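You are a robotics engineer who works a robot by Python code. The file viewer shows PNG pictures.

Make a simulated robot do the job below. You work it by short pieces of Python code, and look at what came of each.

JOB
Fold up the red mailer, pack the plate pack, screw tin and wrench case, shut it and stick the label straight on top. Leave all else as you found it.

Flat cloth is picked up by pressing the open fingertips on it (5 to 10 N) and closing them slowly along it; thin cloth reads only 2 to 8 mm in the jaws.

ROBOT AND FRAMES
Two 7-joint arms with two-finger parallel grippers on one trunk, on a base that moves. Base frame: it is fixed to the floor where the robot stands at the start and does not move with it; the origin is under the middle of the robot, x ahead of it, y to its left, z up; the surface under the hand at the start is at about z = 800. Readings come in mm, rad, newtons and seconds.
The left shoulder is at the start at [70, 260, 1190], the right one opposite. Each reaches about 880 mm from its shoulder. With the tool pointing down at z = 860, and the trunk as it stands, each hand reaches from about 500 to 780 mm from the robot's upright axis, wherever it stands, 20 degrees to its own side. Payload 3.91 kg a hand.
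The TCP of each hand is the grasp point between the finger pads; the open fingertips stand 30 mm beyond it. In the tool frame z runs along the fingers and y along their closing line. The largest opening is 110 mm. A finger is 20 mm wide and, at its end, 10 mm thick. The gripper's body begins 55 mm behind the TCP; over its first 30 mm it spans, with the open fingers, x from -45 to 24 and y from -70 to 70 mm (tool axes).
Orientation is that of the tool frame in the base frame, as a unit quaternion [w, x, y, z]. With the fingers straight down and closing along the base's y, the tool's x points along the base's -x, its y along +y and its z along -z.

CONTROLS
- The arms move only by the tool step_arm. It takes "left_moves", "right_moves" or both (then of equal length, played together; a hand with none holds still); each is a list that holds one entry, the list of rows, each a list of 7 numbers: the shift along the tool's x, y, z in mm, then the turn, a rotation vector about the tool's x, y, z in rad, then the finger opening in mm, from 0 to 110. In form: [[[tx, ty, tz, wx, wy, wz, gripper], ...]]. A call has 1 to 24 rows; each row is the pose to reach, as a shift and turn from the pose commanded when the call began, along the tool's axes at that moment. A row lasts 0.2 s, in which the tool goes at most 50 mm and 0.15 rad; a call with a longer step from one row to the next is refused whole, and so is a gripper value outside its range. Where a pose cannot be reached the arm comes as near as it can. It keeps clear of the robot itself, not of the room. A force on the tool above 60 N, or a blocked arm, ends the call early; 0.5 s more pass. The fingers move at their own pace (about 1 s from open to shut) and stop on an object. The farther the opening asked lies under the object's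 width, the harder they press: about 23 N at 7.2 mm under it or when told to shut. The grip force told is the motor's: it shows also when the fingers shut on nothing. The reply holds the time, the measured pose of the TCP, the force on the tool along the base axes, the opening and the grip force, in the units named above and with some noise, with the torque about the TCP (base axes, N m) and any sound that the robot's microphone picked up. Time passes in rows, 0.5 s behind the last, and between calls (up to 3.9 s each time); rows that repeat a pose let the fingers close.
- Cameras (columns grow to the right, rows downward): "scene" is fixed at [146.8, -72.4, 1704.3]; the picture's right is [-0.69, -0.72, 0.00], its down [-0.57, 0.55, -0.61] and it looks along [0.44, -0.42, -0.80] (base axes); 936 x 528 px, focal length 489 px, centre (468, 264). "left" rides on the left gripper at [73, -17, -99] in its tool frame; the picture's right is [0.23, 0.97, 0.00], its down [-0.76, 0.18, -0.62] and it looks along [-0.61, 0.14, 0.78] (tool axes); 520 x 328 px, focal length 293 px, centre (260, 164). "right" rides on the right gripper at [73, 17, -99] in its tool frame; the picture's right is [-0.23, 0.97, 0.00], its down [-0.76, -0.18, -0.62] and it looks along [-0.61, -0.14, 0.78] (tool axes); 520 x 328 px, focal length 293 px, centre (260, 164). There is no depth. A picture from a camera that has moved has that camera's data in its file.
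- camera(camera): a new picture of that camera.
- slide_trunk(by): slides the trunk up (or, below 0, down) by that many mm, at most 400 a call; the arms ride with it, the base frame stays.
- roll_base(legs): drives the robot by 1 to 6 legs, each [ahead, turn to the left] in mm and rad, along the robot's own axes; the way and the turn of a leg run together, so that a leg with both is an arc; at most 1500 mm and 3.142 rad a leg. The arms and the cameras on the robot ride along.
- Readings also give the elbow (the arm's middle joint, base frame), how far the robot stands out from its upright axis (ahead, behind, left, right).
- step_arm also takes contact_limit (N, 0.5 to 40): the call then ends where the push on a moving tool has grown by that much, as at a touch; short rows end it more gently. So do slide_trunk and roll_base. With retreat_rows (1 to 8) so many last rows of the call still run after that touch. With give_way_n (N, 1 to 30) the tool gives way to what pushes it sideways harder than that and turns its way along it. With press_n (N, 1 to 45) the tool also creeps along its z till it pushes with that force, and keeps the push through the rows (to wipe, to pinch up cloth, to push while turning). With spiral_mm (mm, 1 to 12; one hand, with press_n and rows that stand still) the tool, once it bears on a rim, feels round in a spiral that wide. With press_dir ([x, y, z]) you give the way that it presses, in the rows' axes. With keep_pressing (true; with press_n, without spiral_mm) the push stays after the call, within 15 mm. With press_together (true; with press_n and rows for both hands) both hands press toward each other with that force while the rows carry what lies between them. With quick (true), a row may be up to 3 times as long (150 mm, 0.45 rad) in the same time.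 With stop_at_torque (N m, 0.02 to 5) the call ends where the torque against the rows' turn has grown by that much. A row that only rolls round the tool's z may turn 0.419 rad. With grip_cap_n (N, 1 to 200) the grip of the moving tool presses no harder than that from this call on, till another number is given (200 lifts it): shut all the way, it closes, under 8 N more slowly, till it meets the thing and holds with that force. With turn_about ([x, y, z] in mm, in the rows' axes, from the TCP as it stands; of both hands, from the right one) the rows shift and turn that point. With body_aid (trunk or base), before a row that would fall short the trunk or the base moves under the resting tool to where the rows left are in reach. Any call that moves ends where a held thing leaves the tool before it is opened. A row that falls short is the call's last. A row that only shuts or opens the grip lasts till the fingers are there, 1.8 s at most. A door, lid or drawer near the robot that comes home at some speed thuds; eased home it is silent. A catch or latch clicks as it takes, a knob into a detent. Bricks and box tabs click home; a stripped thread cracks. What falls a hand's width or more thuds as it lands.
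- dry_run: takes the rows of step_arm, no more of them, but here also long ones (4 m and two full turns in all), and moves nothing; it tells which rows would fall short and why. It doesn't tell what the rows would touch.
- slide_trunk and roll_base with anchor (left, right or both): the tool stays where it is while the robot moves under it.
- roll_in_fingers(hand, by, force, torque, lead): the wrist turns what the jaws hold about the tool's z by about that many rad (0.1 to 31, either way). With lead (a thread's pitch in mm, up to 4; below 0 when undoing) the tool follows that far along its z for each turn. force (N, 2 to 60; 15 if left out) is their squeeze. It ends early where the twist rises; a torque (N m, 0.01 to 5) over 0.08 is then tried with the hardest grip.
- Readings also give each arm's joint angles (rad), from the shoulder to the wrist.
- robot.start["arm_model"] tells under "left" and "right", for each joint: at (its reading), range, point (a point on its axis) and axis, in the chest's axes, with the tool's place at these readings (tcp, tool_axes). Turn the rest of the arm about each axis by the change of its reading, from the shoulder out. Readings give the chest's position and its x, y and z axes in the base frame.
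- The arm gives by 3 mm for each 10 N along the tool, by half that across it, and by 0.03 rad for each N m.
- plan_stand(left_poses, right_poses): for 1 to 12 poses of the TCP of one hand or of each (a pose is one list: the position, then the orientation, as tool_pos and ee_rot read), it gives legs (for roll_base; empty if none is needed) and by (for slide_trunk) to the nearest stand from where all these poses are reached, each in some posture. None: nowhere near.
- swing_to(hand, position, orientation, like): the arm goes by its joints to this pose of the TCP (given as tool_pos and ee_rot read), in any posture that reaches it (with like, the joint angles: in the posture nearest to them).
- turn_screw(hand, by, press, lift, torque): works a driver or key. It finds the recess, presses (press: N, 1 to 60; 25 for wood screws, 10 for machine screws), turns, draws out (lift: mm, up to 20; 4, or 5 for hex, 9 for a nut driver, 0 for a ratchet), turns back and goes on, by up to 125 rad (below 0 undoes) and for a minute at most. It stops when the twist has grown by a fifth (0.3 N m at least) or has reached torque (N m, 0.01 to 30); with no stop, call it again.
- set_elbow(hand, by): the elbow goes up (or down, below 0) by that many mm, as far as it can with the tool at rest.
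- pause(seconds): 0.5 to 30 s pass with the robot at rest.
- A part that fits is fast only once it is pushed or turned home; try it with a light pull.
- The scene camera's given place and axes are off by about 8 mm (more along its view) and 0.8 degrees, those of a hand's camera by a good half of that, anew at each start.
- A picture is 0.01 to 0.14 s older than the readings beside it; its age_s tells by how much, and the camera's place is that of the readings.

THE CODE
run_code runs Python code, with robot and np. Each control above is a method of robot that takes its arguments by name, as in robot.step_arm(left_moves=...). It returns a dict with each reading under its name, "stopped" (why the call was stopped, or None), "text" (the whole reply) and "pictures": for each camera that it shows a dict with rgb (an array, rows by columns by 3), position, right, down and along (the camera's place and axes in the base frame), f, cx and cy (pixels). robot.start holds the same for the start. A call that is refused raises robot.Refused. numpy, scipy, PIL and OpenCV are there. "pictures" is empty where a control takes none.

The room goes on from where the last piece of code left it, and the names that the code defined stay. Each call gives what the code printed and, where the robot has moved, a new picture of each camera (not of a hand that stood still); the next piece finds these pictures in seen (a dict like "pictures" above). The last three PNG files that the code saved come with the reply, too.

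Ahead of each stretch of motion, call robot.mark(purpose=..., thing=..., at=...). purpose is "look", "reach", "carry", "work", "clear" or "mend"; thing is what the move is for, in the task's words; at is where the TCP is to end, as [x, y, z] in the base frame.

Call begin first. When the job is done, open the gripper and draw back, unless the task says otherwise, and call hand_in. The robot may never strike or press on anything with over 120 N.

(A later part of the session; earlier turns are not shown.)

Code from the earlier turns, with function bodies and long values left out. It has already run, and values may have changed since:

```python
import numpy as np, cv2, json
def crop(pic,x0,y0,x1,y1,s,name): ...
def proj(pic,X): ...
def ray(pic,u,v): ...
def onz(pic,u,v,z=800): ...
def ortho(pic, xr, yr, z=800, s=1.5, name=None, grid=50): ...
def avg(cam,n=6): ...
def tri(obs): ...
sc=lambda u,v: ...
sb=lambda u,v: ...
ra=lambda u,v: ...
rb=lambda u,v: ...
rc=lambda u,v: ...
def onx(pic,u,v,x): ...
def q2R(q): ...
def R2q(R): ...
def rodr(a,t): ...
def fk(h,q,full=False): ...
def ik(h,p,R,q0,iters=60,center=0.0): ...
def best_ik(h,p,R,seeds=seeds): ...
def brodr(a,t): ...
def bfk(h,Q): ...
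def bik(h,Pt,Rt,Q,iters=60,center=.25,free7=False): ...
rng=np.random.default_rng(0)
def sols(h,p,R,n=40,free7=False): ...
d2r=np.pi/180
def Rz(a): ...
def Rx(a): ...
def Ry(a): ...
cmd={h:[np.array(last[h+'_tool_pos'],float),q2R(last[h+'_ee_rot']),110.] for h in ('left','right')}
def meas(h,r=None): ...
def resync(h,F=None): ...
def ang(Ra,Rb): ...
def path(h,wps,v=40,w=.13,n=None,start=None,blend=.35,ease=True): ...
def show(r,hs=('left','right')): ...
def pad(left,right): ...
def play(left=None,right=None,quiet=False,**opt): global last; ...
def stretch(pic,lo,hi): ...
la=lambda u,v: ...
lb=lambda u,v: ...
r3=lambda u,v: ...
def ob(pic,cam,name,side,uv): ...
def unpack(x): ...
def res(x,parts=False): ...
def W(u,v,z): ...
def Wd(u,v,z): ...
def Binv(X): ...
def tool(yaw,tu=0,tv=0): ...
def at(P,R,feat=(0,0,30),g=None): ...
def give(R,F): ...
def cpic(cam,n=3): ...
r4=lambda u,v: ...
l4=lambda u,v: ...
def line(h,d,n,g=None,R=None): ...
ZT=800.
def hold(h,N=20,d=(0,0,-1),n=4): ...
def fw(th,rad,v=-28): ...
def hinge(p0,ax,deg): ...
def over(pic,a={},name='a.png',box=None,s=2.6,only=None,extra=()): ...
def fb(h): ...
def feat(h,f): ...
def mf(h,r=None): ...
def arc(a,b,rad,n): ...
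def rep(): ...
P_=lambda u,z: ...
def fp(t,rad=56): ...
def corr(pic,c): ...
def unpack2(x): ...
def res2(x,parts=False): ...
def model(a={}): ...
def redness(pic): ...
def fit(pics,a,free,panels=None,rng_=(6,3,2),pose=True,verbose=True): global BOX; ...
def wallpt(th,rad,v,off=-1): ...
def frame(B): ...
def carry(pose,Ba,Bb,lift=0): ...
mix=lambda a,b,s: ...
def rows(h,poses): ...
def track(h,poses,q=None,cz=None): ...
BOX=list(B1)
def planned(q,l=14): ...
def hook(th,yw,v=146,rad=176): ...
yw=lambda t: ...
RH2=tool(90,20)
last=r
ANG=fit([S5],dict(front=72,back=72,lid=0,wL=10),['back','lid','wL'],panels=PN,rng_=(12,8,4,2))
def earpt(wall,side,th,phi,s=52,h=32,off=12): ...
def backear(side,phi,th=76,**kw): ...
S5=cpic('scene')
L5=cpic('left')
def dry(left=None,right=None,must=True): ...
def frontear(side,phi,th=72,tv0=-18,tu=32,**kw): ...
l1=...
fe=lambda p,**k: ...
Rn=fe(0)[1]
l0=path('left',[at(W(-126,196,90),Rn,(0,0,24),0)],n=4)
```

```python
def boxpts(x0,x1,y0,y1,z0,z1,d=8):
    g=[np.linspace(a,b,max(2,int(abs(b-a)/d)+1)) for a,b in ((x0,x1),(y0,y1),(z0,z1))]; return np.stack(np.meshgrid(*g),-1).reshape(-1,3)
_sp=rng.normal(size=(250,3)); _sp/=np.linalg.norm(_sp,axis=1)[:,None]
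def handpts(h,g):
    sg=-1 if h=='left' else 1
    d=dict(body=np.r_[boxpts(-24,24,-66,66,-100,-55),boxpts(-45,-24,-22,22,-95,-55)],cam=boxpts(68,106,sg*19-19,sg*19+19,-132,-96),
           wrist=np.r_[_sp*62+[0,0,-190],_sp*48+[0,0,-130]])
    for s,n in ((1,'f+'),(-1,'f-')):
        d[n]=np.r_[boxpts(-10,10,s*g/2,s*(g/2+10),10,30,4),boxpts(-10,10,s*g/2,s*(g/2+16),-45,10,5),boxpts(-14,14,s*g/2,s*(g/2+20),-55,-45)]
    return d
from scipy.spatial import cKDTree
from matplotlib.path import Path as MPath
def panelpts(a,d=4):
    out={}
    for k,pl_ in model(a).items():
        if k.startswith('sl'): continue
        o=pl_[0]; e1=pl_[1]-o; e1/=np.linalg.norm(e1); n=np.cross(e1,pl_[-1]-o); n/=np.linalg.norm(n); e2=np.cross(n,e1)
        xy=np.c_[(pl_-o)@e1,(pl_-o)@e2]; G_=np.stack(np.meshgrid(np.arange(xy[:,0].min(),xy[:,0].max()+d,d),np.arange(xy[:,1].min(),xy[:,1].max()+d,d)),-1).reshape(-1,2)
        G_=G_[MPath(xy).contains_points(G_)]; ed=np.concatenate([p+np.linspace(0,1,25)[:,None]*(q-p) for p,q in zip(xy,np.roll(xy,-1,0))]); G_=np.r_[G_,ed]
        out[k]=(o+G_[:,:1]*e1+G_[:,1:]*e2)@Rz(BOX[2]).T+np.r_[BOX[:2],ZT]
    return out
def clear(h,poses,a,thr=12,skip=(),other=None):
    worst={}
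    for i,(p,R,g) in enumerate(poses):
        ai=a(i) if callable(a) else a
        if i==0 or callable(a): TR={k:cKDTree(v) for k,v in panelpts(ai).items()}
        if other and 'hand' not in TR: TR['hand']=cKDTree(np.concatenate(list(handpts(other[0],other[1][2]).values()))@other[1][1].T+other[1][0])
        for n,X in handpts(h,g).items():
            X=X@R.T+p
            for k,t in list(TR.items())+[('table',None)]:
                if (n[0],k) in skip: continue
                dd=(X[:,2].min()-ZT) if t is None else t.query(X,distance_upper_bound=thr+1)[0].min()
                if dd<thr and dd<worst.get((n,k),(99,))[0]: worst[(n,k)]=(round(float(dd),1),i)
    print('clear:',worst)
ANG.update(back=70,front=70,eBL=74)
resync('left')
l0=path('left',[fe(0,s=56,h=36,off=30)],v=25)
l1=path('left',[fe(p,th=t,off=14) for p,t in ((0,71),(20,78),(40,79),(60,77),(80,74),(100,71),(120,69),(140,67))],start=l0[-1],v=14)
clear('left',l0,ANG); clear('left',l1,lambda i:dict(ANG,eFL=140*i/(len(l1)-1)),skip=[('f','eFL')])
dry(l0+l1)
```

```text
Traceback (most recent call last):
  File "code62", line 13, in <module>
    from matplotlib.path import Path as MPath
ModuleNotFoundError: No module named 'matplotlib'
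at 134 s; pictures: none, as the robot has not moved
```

```python
def panelpts(a,d=4):
    out={}
    for k,pl_ in model(a).items():
        if k.startswith('sl'): continue
        o=pl_[0]; e1=pl_[1]-o; e1/=np.linalg.norm(e1); n=np.cross(e1,pl_[-1]-o); n/=np.linalg.norm(n); e2=np.cross(n,e1)
        xy=np.c_[(pl_-o)@e1,(pl_-o)@e2]; lo=xy.min(0); sz=((xy.max(0)-lo)/d).astype(int)+2
        M=np.zeros((sz[1],sz[0]),np.uint8); cv2.fillPoly(M,[np.round((xy-lo)/d).astype(np.int32)],1); M=cv2.erode(M,np.ones((2,2),np.uint8))
        G_=np.argwhere(M)[:,::-1]*d+lo; ed=np.concatenate([p+np.linspace(0,1,25)[:,None]*(q-p) for p,q in zip(xy,np.roll(xy,-1,0))]); G_=np.r_[G_,ed]
        out[k]=(o+G_[:,:1]*e1+G_[:,1:]*e2)@Rz(BOX[2]).T+np.r_[BOX[:2],ZT]
    return out
def clear(h,poses,a,thr=12,skip=(),other=None):
    worst={}
    for i,(p,R,g) in enumerate(poses):
        ai=a(i) if callable(a) else a
        if i==0 or callable(a): TR={k:cKDTree(v) for k,v in panelpts(ai).items()}
        if other and 'hand' not in TR: TR['hand']=cKDTree(np.concatenate(list(handpts(other[0],other[1][2]).values()))@other[1][1].T+other[1][0])
        for n,X in handpts(h,g).items():
            X=X@R.T+p
            for k,t in list(TR.items())+[('table',None)]:
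                if (n[0],k) in skip: continue
                dd=(X[:,2].min()-ZT) if t is None else t.query(X,distance_upper_bound=thr+1)[0].min()
                if dd<thr and dd<worst.get((n,k),(99,))[0]: worst[(n,k)]=(round(float(dd),1),i)
    print('clear:',worst)
ANG.update(back=70,front=70,eBL=74)
resync('left')
l0=path('left',[fe(0,s=56,h=36,off=30)],v=25)
l1=path('left',[fe(p,th=t,off=14) for p,t in ((0,71),(20,78),(40,79),(60,77),(80,74),(100,71),(120,69),(140,67))],start=l0[-1],v=14)
clear('left',l0,ANG); clear('left',l1,lambda i:dict(ANG,eFL=140*i/(len(l1)-1)),skip=[('f','eFL')])
dry(l0+l1)
```

```text
clear: {('f-', 'eFL'): (8.6, 2)}
clear: {}
DRY every row is in reach
at 134 s; pictures: scene
```

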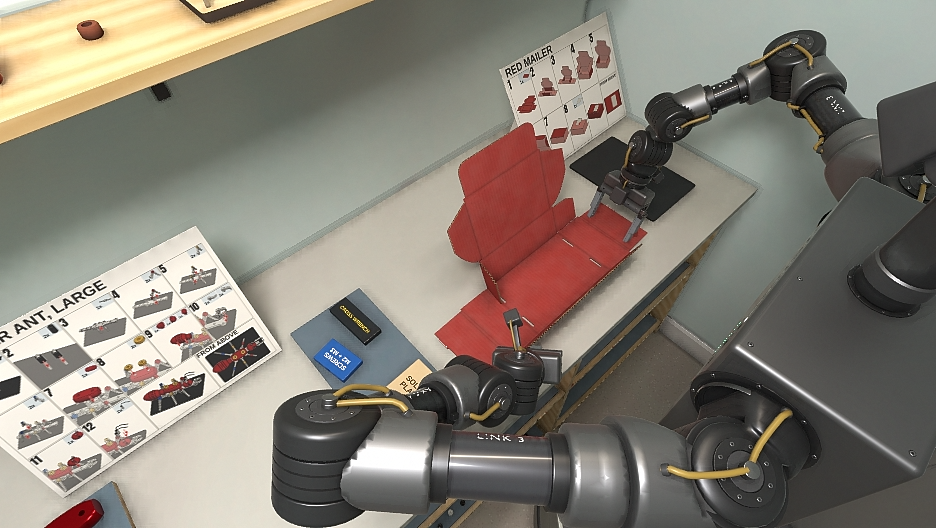

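```python
robot.mark(purpose='work',thing='red mailer, fold in the front left ear',at=list(map(float,l1[-1][0])))
r=play(left=l0[:-1]+l1+l1[-1:]*3)
over(cpic('left'),dict(ANG,eFL=140,front=67),name='a.png',only=['eFL','front','base'])
```

```text
t 138.0 stopped: None
  left [ 428.7 -547.5  870.9] err [ 1.7 -1.   0.9] 0.005 F [-0.2, -0.3, 0.7] T [0.0, -0.02, 0.01] gap 0.0 16.2 q [ 1.67  0.33 -2.06  2.   -0.67 -0.1  -0.54]
  right [ 478.8 -879.3  834.5] err [-0.2 -1.6  8.9] 0.007 F [-0.2, -2.7, 29.3] T [-0.04, 0.36, 0.09] gap 99.9 0.1 q [ 1.63  0.87 -2.11  1.84 -0.81  0.11  0.98]
   left_mean force : [0.47, 0.42, 0.33]
   right_mean force : [-0.7, -2.65, 29.01]
   right_still pressing with : 30
   left joints allow a turn about the tool's z of : [2.618, -3.665]
at 138 s; pictures: scene, left, a.png
```

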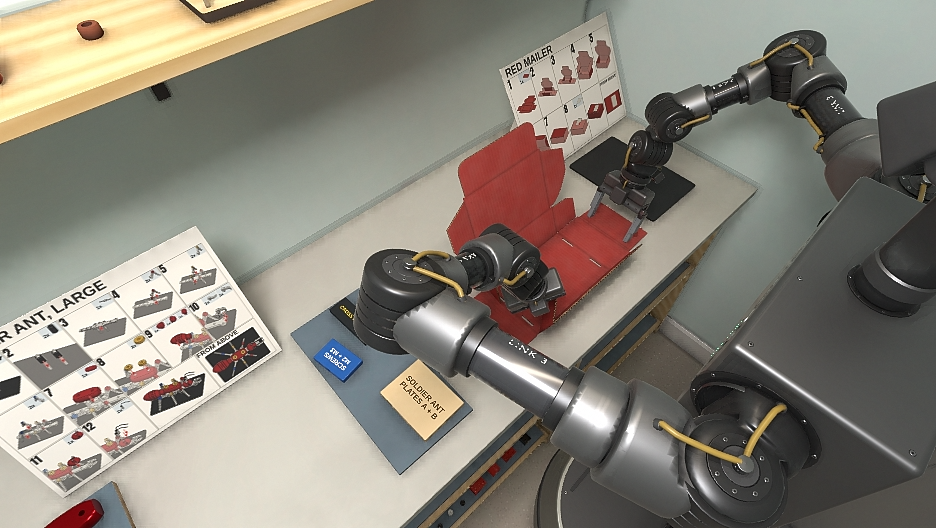

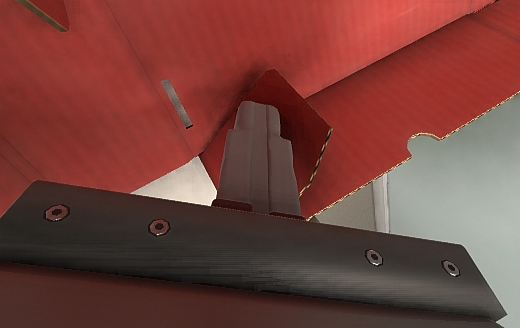

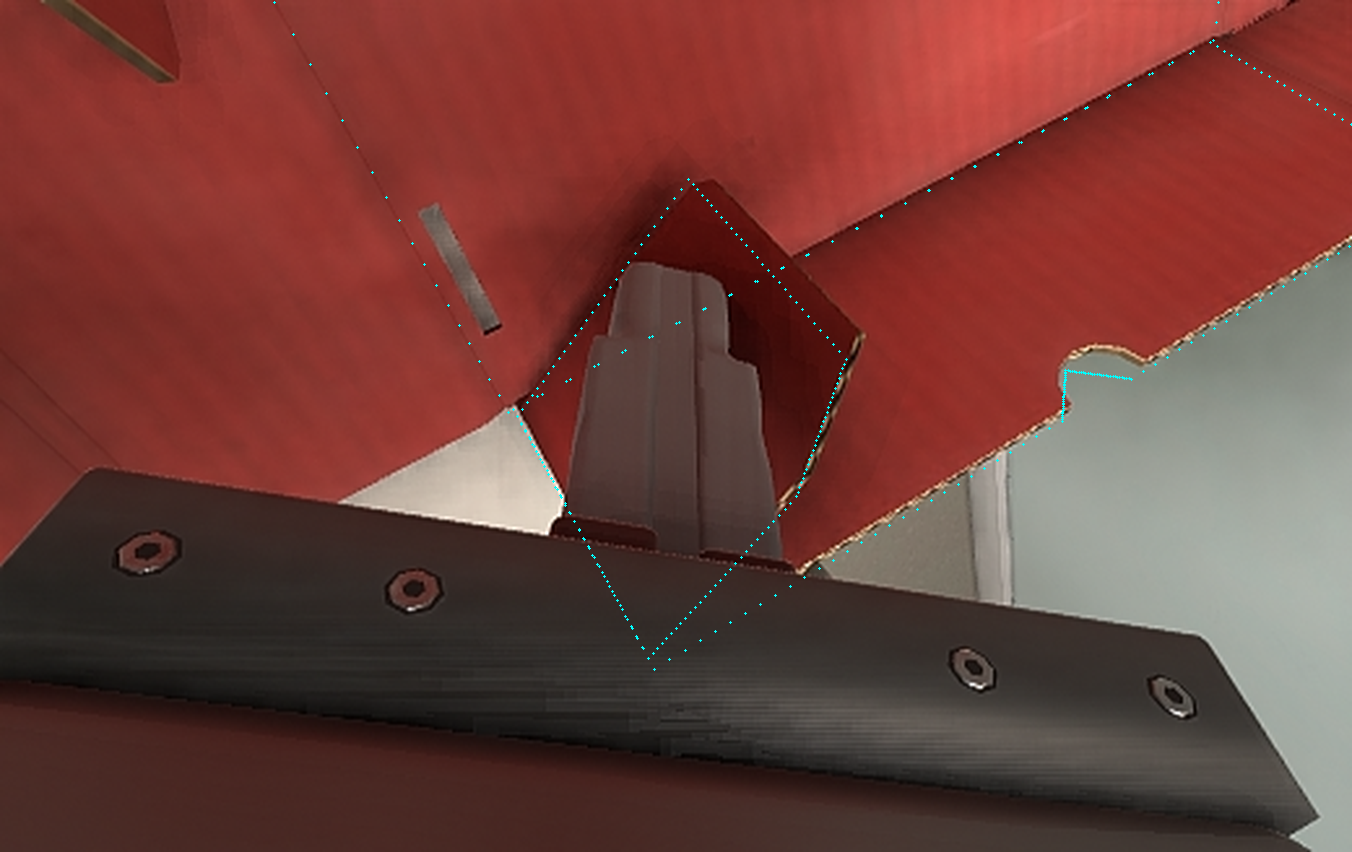

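```python
resync('left'); resync('right',last['right_force'])
RS=tool(180,-2.5)
l=path('left',[fe(110,th=70,off=14),fe(78,th=71,off=18,h=40),at(W(-15,215,62),tool(165,-18,-5),(0,0,24),40),at(W(0,292,40),RS,(0,-55,30),110),at(W(0,289,5),RS,(0,-55,30),110)],v=30)
RH1=tool(90,35)
pr=path('right',[at(W(0,-228,26),RH2,(10,0,30),95),at(W(0,-55,26),RH1,(10,0,30),55),at(W(0,-42,7),RH1,(10,0,30),55)],v=35)
pr=[list(cmd['right'])]*4+pr
ANG.update(eFL=76)
clear('left',l[6:],ANG); clear('right',pr[6:],ANG); dry(l,pr)
robot.mark(purpose='reach',thing='red mailer, left side wall',at=list(map(float,l[-1][0])))
# the ear is let back first, while the blank is still held
r=play(left=l[:5],quiet=True); r=play(l[5:],pr[4:])
r=hold('right',35,n=5)
```

```text
clear: {('f+', 'sL'): (8.2, 6), ('f+', 'table'): (9.8, 6), ('f-', 'iL'): (4.8, 6), ('f-', 'table'): (4.6, 6)}
clear: {('f+', 'base'): (5.0, 6), ('f+', 'table'): (7.0, 6), ('f-', 'base'): (5.0, 6), ('f-', 'table'): (7.0, 6)}
DRY every row is in reach
t 142.5 stopped: None
  left [ 475.5 -413.3  836.8] err [-4.2 -2.4 -0.6] 0.007 F [-0.3, 0.0, -0.1] T [0.0, -0.01, 0.01] gap 109.8 0.0 q [ 1.74  0.35 -2.22  1.85 -0.92  0.01 -0.15]
  right [ 476.1 -699.8  832.6] err [-0.9 -2.5 -4.7] 0.007 F [-0.3, -3.5, 7.9] T [-0.04, 0.01, 0.01] gap 54.8 0.0 q [ 1.47  0.64 -1.96  1.86 -0.59  0.02  1.17]
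   left joints allow a turn about the tool's z of : [2.967, -3.142]
   right joints allow a turn about the tool's z of : [1.92, -4.363]
t 143.8 stopped: None
  left [ 474.6 -412.4  837.3] err [-5.1 -1.5 -0.1] 0.005 F [-0.5, 0.1, -0.2] T [0.04, 0.0, 0.0] gap 109.8 0.0 q [ 1.73  0.35 -2.22  1.84 -0.92  0.01 -0.15]
  right [ 476.1 -700.1  832.2] err [-0.3 -4.   9.6] 0.0 F [-1.8, -7.1, 36.4] T [0.07, 0.39, 0.02] gap 54.8 0.0 q [ 1.46  0.64 -1.96  1.85 -0.58  0.03  1.16]
   left_mean force : [0.15, 0.02, 0.07]
   right_mean force : [-1.18, -7.24, 28.6]
   right_still pressing with : 35
   right joints allow a turn about the tool's z of : [1.92, -4.189]
at 144 s; pictures: scene, right, left
```

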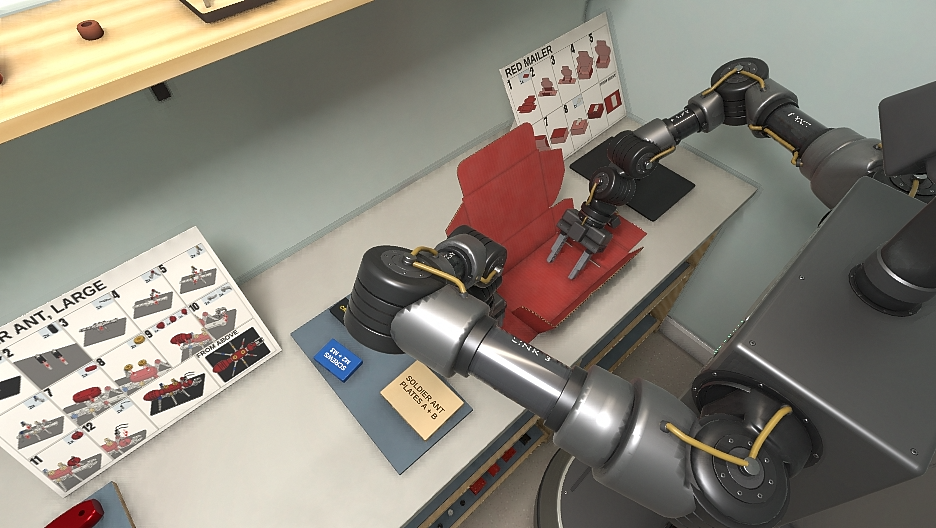

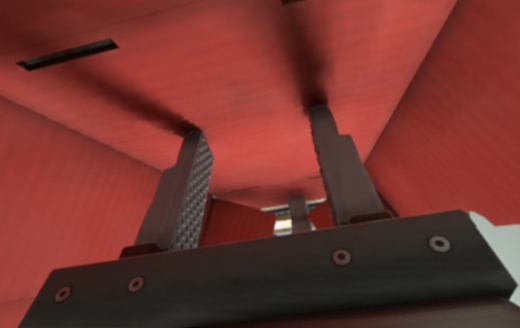

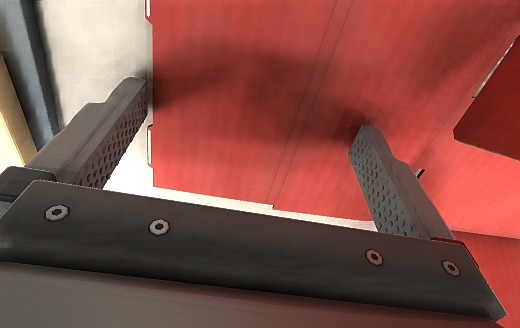

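```python
_model=model
def model(a={}):
    out=_model(a); g=lambda k:a.get(k,0); T=2.; f=lambda pts:np.array([[u,v,T] for u,v in pts],float)
    for s,n in ((1,'L'),(-1,'R')):
        Sd=hinge((0,s*123.3,T),(s,0,0),g('s'+n)); S2_=hinge((0,s*200.6,T),(s,0,0),g('i'+n)/2); S3_=hinge((0,s*207.5,T),(s,0,0),g('i'+n)/2)
        out['s'+n]=Sd(f([(-80,s*123.3),(-80,s*200.8),(80,s*200.8),(80,s*123.3)]))
        out['i'+n]=Sd(S2_(S3_(f([(-75,s*207.5),(-73,s*283),(73,s*283),(75,s*207.5)]))))
    return out
S5=cpic('scene'); L5=cpic('left')
ANG=fit([S5,L5],ANG,['back','lid'],panels=['lid','tuck','wR','eBR','sL','sR','iL','iR'],rng_=(4,2))
over(L5,ANG,name='a.png'); over(S5,ANG,name='b.png',box=(430,110,670,380),s=5)
print(feat('left',(0,-55,30)),feat('left',(0,60,30)))
robot.mark(purpose='reach',thing='red mailer, left side wall',at=list(map(float,at(W(0,283,0),RS,(0,-55,30))[0])))
r=play(left=line('left',[0,0,-8],10),contact_limit=3)
print(feat('left',(0,-55,30)),feat('left',(0,60,30)))
```

```text
fit [ 478.4 -644.6   -0.9] {'front': 70, 'back': np.float64(69.3), 'lid': np.float64(-1.5), 'wL': np.float64(13.1), 'eBL': 74, 'eFL': 76} n [117, 32] med 0.24
[ -7.5 285.8   5. ] [ -7.1 170.9   9.8]
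t 146.2 stopped: stopped in row 9 (left hand): the force on the tool changed by as much as was asked; the commanded pose now lies on the row's line, as far along as the tool got
  left [ 475.  -412.4  832.7] err [-0.1 -0.3  0.4] 0.0 F [-0.6, -1.8, 1.3] T [0.04, 0.0, -0.03] gap 109.6 0.0 q [ 1.68  0.37 -2.16  1.82 -0.97 -0.02 -0.18]
  right [ 476.1 -700.1  832.2] err [-0.3 -4.   9.6] 0.002 F [-1.5, -7.5, 35.2] T [0.08, 0.33, 0.02] gap 54.8 0.1 q [ 1.45  0.64 -1.96  1.84 -0.58  0.03  1.15]
   right_still pressing with : 35
   left joints allow a turn about the tool's z of : [2.967, -3.316]
   stopped in row 9 (left hand) : the force on the tool changed by as much as was asked; the commanded pose now lies on the row's line, as far along as the tool got
[ -7.1 285.8   0.5] [ -6.6 170.9   5.1]
at 146 s; pictures: scene, left, a.png, b.png
```

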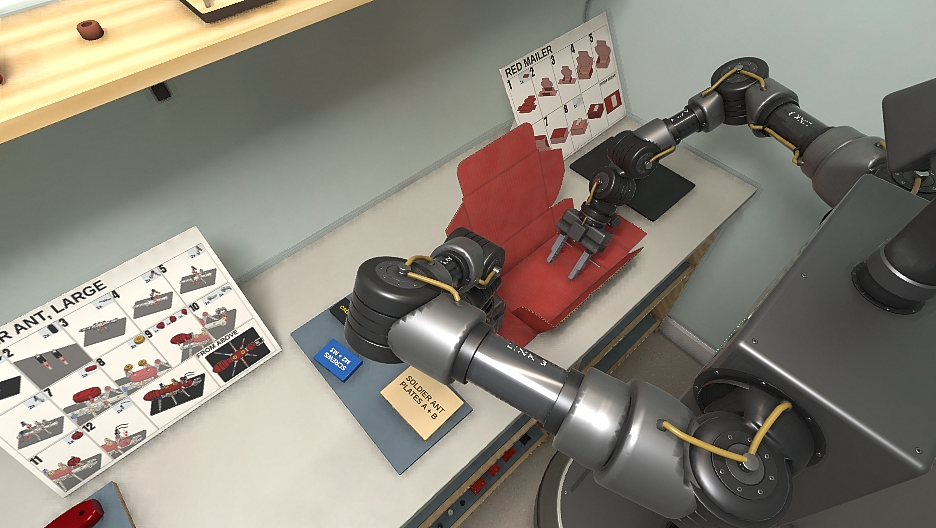

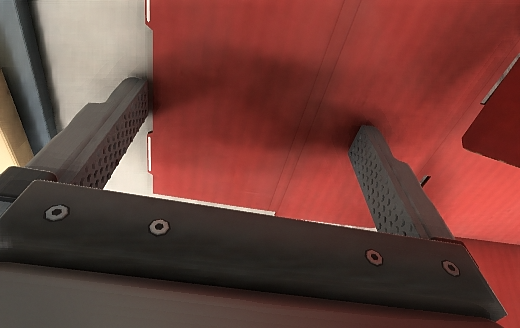

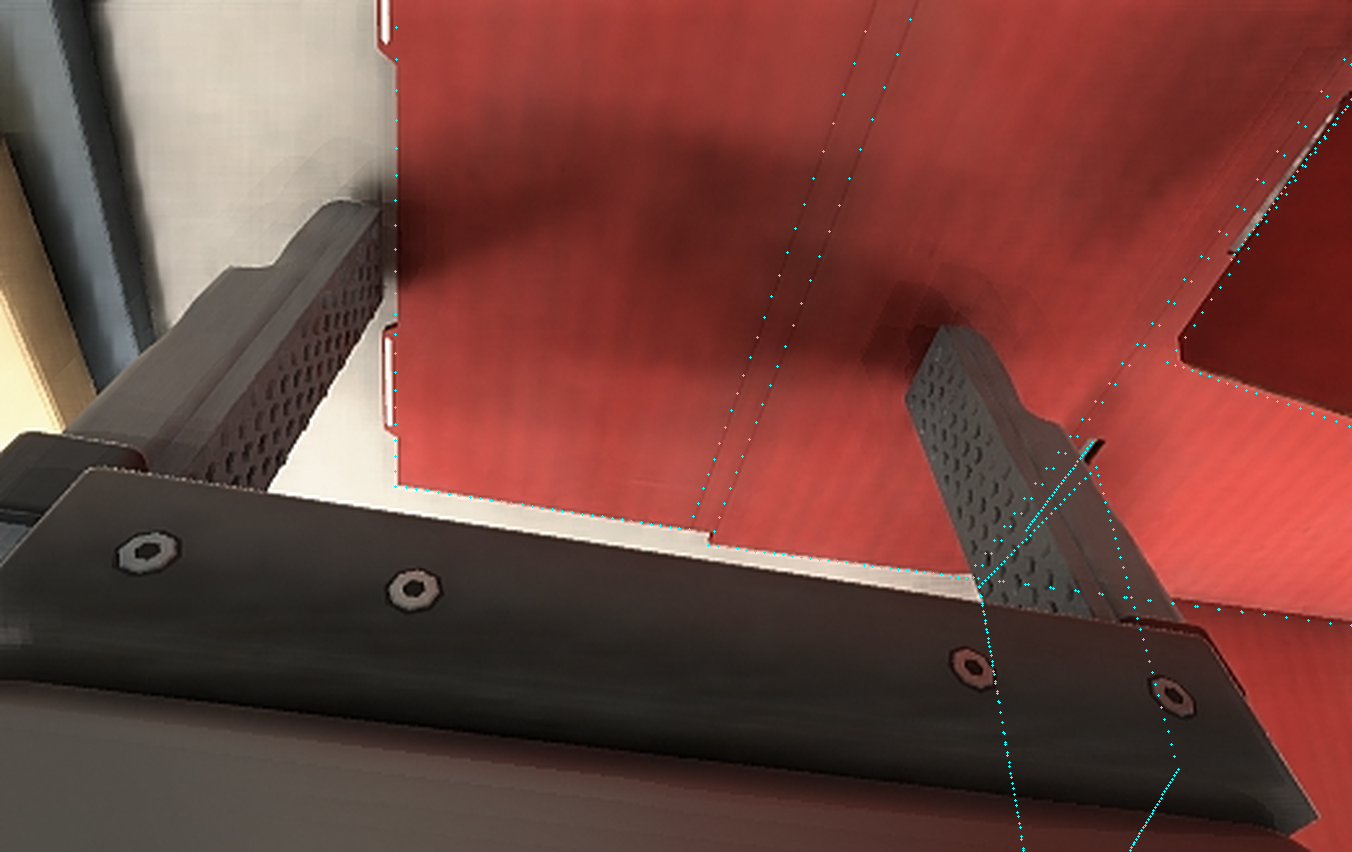

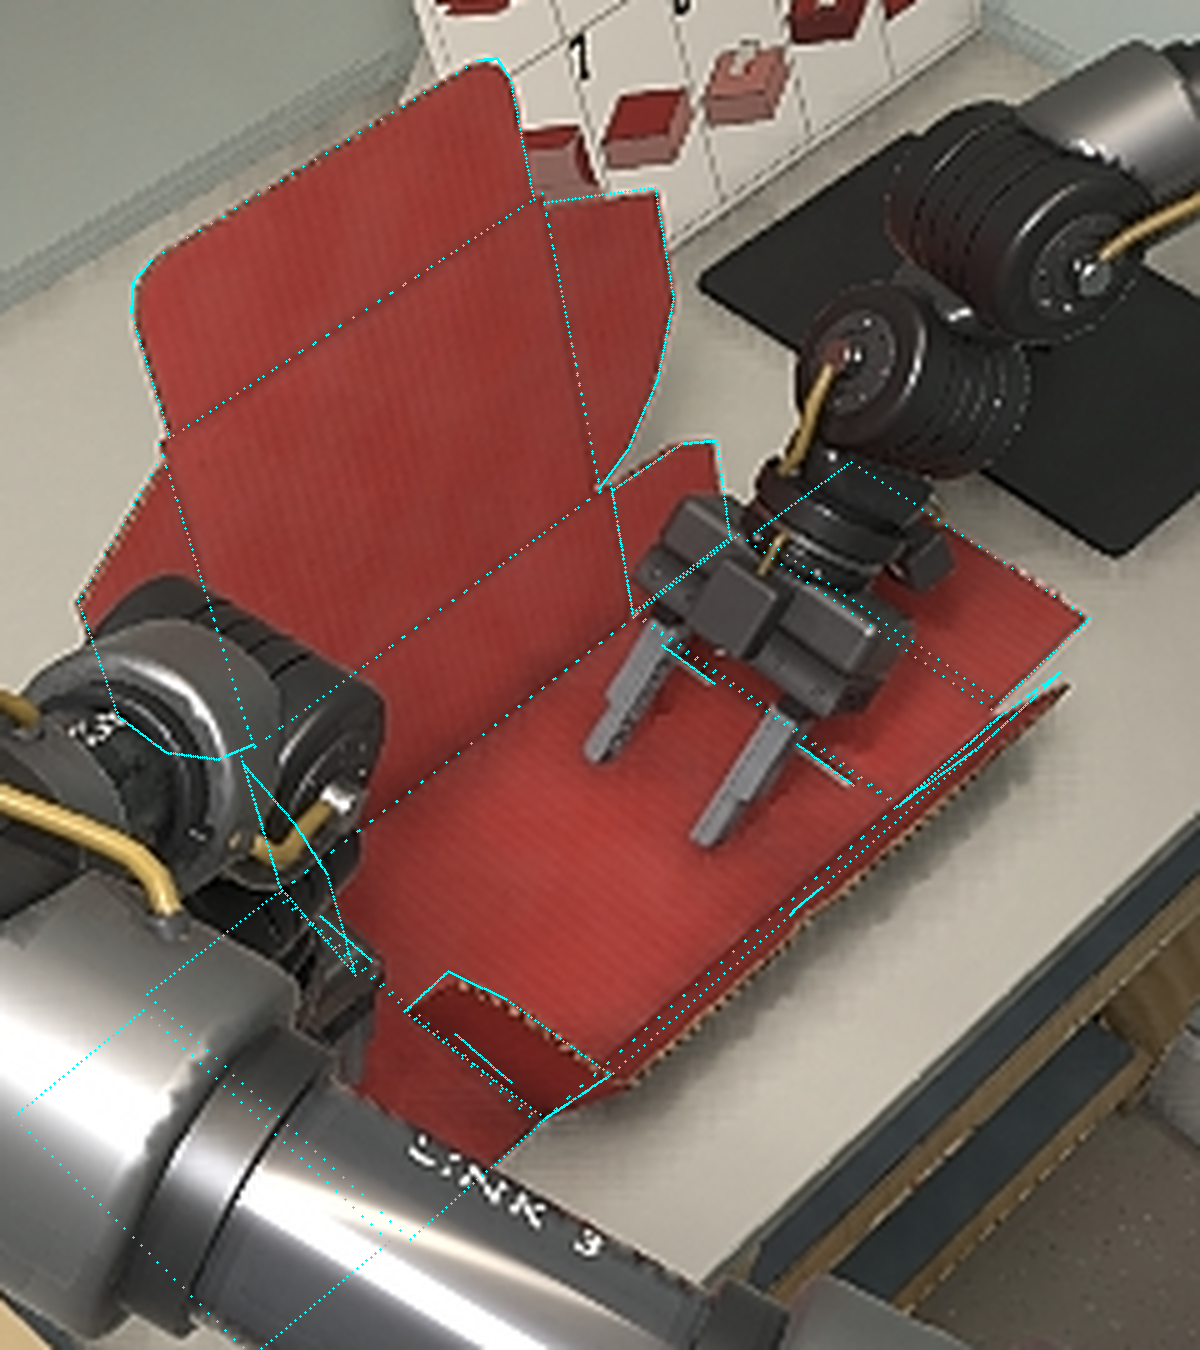

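```python
ANG.update(front=65)
def sidept(side,th,rad,u): return W(u,side*(204+rad*np.cos(th*d2r)),0.3+rad*np.sin(th*d2r))
def srep(h,side,fy):
    f=feat(h,(0,fy,30)); th=np.arctan2(f[2]-.3,side*f[1]-204); F=mf(h); N=side*F[1]*np.cos(th)+F[2]*np.sin(th)
    print(f,'th',round(th/d2r,1),'rad',round(np.hypot(f[2]-.3,side*f[1]-204),1),'N',round(N,1),'T',round(-side*F[1]*np.sin(th)+F[2]*np.cos(th),1),F,last['stopped']); return N
Rk=cmd['left'][1]; U=-7
SP=lambda th,rad:list(at(sidept(1,th,rad,U),Rk,(0,-55,30),110))
l=[SP(-.4,r_) for r_ in (80,78,76,74,72.5,72.5)]+[SP(t,72.3) for t in (1,3,6,10,14,18,22,24)]
robot.mark(purpose='work',thing='red mailer, fold up the left side wall',at=list(map(float,SP(48,72)[0])))
r=play(left=l+l[-1:]*2,quiet=True)
if srep('left',1,-55)>4:
    l=[SP(t,72.3) for t in (27,31,35,39,43,47,50)]
    r=play(left=l+l[-1:]*2,quiet=True); srep('left',1,-55)
```

```text
[ -6.5 279.1  31.3] th 22.4 rad 81.2 N 11.8 T -1.7 [-0.3 11.6  2.9] None
[ -7.2 255.9  61.1] th 49.5 rad 79.9 N 14.8 T -1.7 [ 0.6 10.9 10.1] None
at 151 s; pictures: scene, left
```

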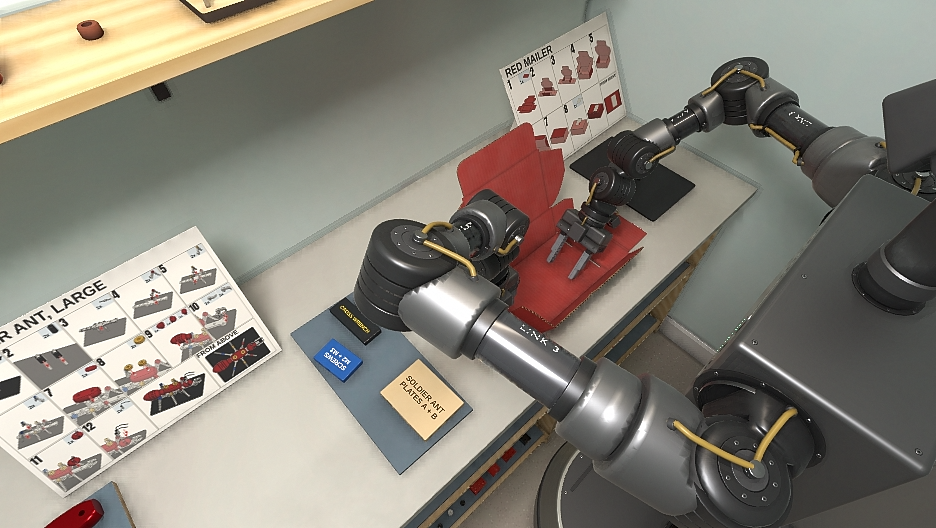

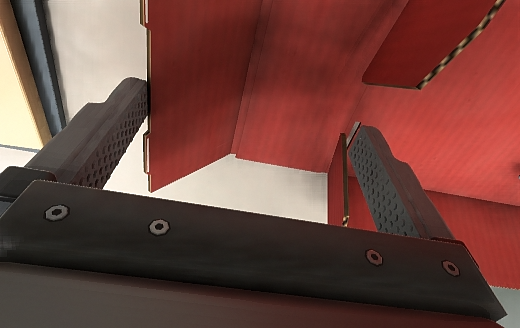

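```python
def cpt(side,al,be,r_,u,off=1.5):
    e=lambda t:np.array([np.cos(t*d2r),np.sin(t*d2r)])
    q=np.array([123.3,1.5])+77.3*e(al)+7*e(al+be/2)+r_*e(al+be)+off*e(al+be-90)
    return W(u,side*q[0],q[1])
def stool(side,t,tv=0): return tool(180,-side*t,tv)
def outer(side,P,t,g,tv=0): return list(at(P,stool(side,t,tv),(0,-side*g/2,30),g))
def inner(side,P,t,g,tv=0): return list(at(P,stool(side,t,tv),(0,side*g/2,30),g))
U=-7
rel=[list(at(sidept(1,t,r_,U),Rk,(0,-55,30),110)) for t,r_ in ((44,74),(36,77),(28,81),(22,87))]
rel+=path('left',[outer(1,W(U,292,22),28,110),outer(1,W(U,272,13),55,110)],start=rel[-1],v=18)
K=[(0,24,42,55,110,0),(4,40,42,55,110,0),(14,48,42,52,110,0),(28,50,42,42,110,-3),(45,50,42,30,100,-6),(60,50,42,20,85,-9),(75,50,42,15,70,-12),(89,52,42,15,60,-12)]
up=path('left',[outer(1,cpt(1,a,b,r_,U),t,g,tv) for a,b,r_,t,g,tv in K],start=rel[-1],v=14,ease=False)
print(len(rel),len(up))
clear('left',rel[4:],dict(ANG,iL=24),other=('right',cmd['right']))
al_=lambda i:np.interp(i,[0,2,4,len(up)-1],[0,0,6,89])
clear('left',up,lambda i:dict(ANG,sL=al_(i),iL=50),skip=[('f','iL'),('f','sL')],thr=25)
clear('left',up[-4:],ANG,thr=40,other=('right',cmd['right']))
dry(rel+up)
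```

```text
14 17
clear: {('f-', 'iL'): (8.6, 0), ('f-', 'table'): (4.8, 9)}
clear: {('f-', 'table'): (7.9, 0)}
clear: {('f-', 'eFL'): (34.7, 0)}
DRY every row is in reach
at 151 s; pictures: scene
```

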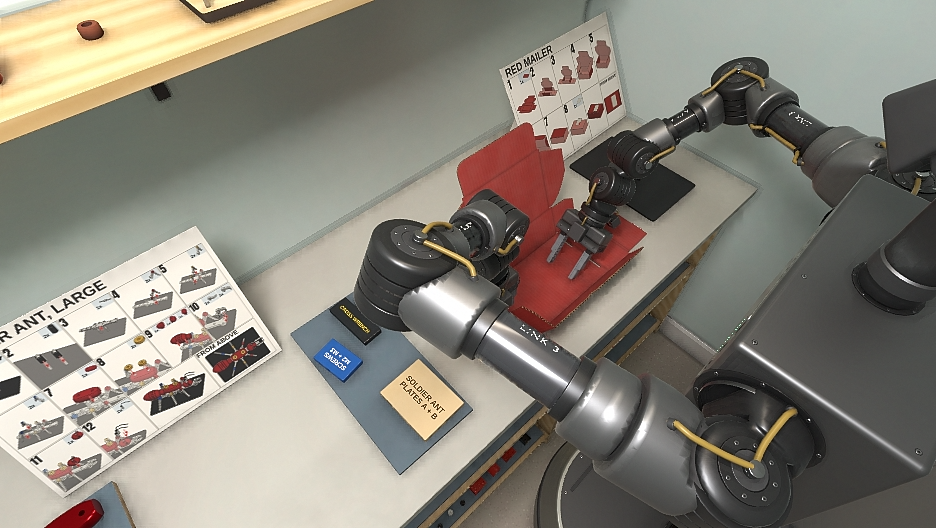

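```python
robot.mark(purpose='reach',thing='red mailer, left side wall',at=list(map(float,rel[-1][0])))
r=play(left=rel[:8])
L5=cpic('left'); over(L5,dict(ANG,iL=24),name='a.png'); print(feat('left',(0,-55,30)))
```

```text
t 154.0 stopped: None
  left [ 476.9 -392.4  871.1] err [ 1.7  1.2 -0.8] 0.003 F [0.6, 0.4, 0.4] T [0.02, 0.0, 0.02] gap 109.8 0.1 q [ 1.66  0.67 -2.07  1.89 -0.78  0.1  -0.41]
  right [ 476.1 -700.   832.2] err [-0.3 -3.9  9.6] 0.003 F [-2.7, -6.8, 35.4] T [0.04, 0.34, -0.01] gap 54.8 0.0 q [ 1.44  0.64 -1.96  1.84 -0.57  0.03  1.14]
   right_still pressing with : 35
   left joints allow a turn about the tool's z of : [2.618, -3.491]
[ -5.3 291.5  22.4]
at 154 s; pictures: scene, left, a.png
```

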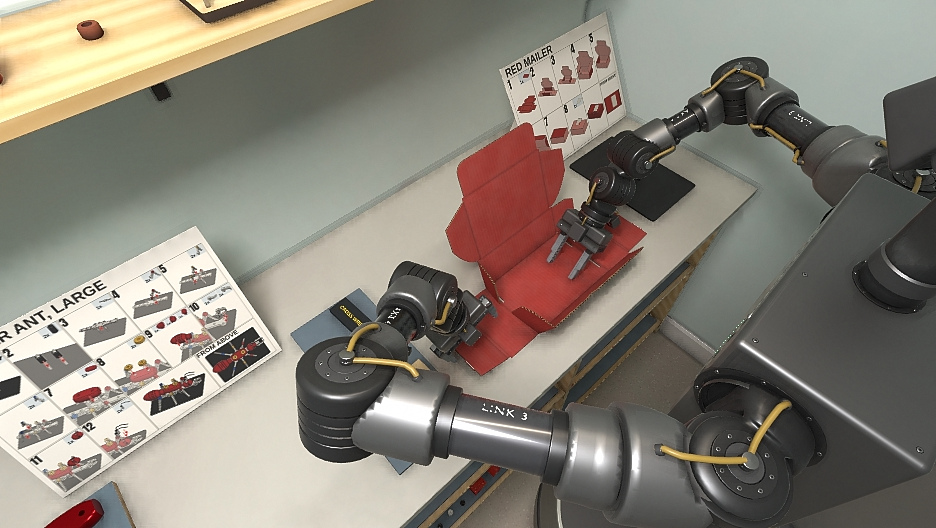

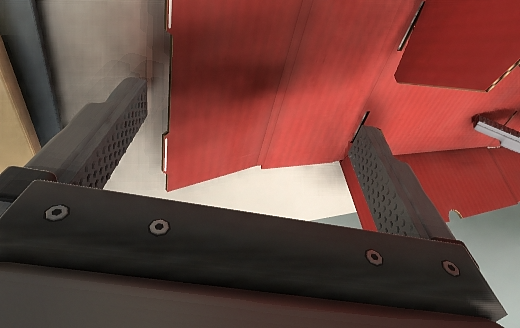

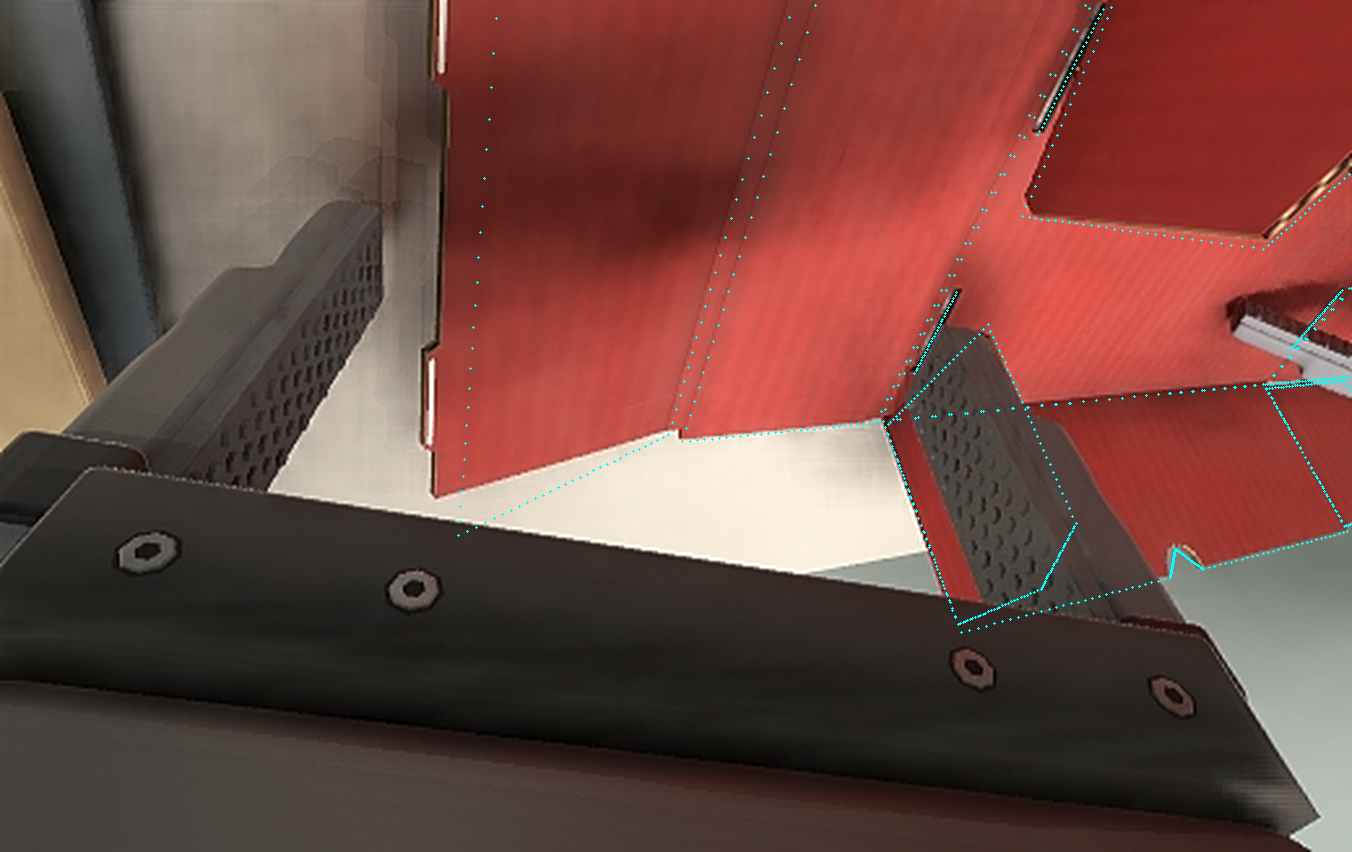

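```python
a_=path('left',[outer(1,W(U,290,11),42,110),outer(1,W(U,279,9),50,110)],v=10,w=.12,ease=False)
b_=path('left',[outer(1,W(U,272,11.5),53,110),outer(1,W(U,262,20),55,110),outer(1,W(U,248,27),55,110)]+[outer(1,cpt(1,a,b,r_,U),t,g,tv) for a,b,r_,t,g,tv in K[1:5]],start=a_[-1],v=12,ease=False)
clear('left',a_+b_[:4],dict(ANG,iL=12),thr=6); dry(a_+b_)
robot.mark(purpose='work',thing='red mailer, fold up the left side wall',at=list(map(float,up[-1][0])))
r=play(left=a_+b_+b_[-1:]*2)
L5=cpic('left'); over(L5,dict(ANG,sL=45,iL=50),name='a.png'); print(feat('left',(0,-50,30)),mf('left'))
```

```text
clear: {('f-', 'table'): (1.3, 4), ('f-', 'iL'): (0.6, 5)}
DRY every row is in reach
t 158.3 stopped: None
  left [ 472.4 -493.2  953.6] err [ 1.9  1.4 -1.9] 0.005 F [0.0, 2.2, 0.5] T [0.1, -0.06, -0.01] gap 100.8 0.1 q [ 1.77  0.57 -1.94  2.05 -0.73 -0.   -0.11]
  right [ 476.1 -699.9  832.2] err [-0.3 -3.8  9.6] 0.003 F [-1.3, -8.3, 35.8] T [0.06, 0.36, -0.03] gap 54.8 0.1 q [ 1.45  0.64 -1.96  1.85 -0.58  0.03  1.15]
   left_mean force : [-0.11, 1.2, 0.06]
   right_mean force : [-1.86, -7.75, 34.76]
   right_still pressing with : 35
   left joints allow a turn about the tool's z of : [2.967, -3.142]
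[ -4.9 179.4 102.6] [-0.1  1.2  0.1]
at 158 s; pictures: scene, left, a.png
```

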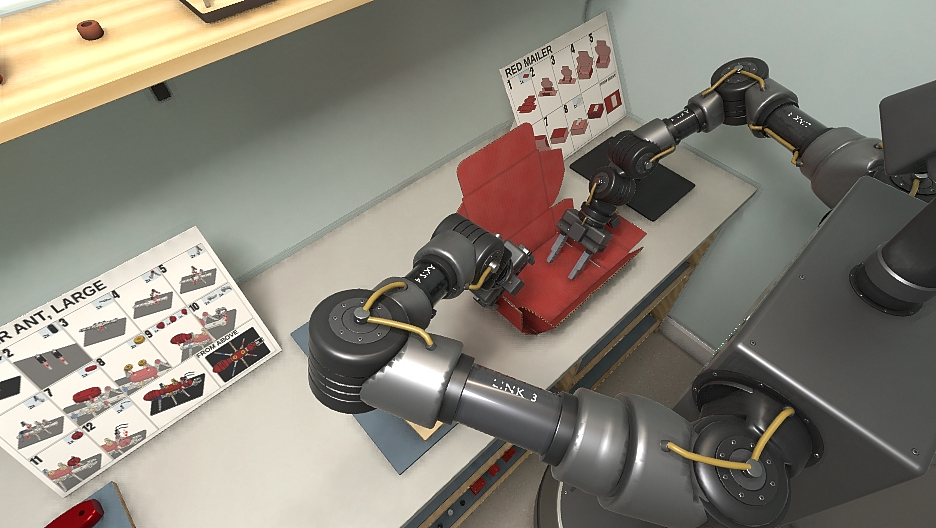

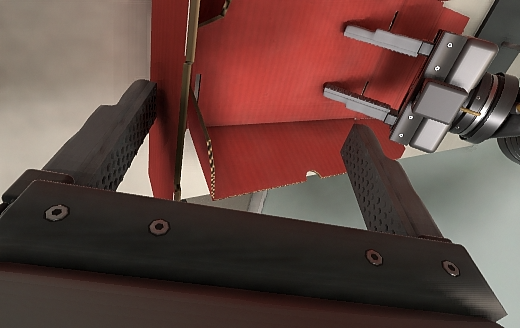

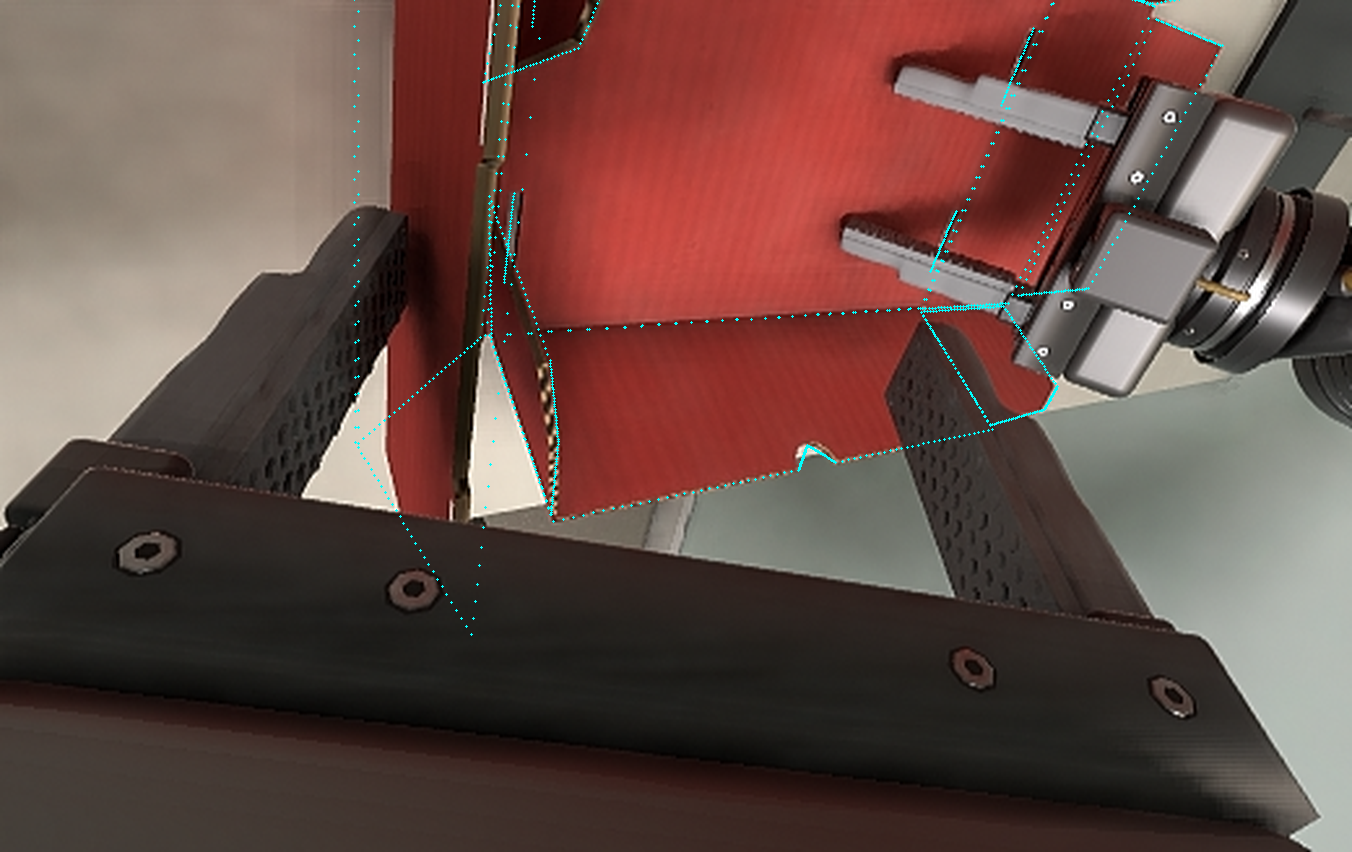

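```python
l=path('left',[outer(1,cpt(1,a,b,r_,U),t,g,tv) for a,b,r_,t,g,tv in ((62,42,40,22,85,-9),(78,42,42,15,70,-12),(89,46,44,15,60,-12),(90,62,46,15,56,-12))],v=12)
dry(l)
r=play(left=l+l[-1:]*2)
L5=cpic('left'); A2=dict(ANG,sL=90,iL=62,eFL=92,eBL=92); over(L5,A2,name='a.png'); over(cpic('right'),A2,name='b.png'); over(cpic('scene'),A2,name='c.png',box=(430,110,670,380),s=5); print(mf('left'))
```

```text
DRY every row is in reach
t 161.5 stopped: None
  left [ 468.3 -584.8  944. ] err [ 2.3 -0.8  0.7] 0.006 F [0.1, 2.8, 1.6] T [0.17, 0.02, 0.01] gap 68.7 0.2 q [ 1.83  0.14 -1.94  1.94 -0.96 -0.13  0.21]
  right [ 476.1 -699.9  832.2] err [-0.3 -3.8  9.6] 0.004 F [-1.0, -8.0, 34.7] T [0.11, 0.35, 0.08] gap 54.8 0.0 q [ 1.45  0.64 -1.96  1.85 -0.58  0.03  1.15]
   left_mean force : [0.34, 1.45, 2.75]
   right_mean force : [-1.4, -7.87, 34.55]
   right_still pressing with : 35
   left joints allow a turn about the tool's z of : [3.316, -2.793]
[0.3 1.5 2.8]
at 162 s; pictures: scene, left, a.png, b.png, c.png
```

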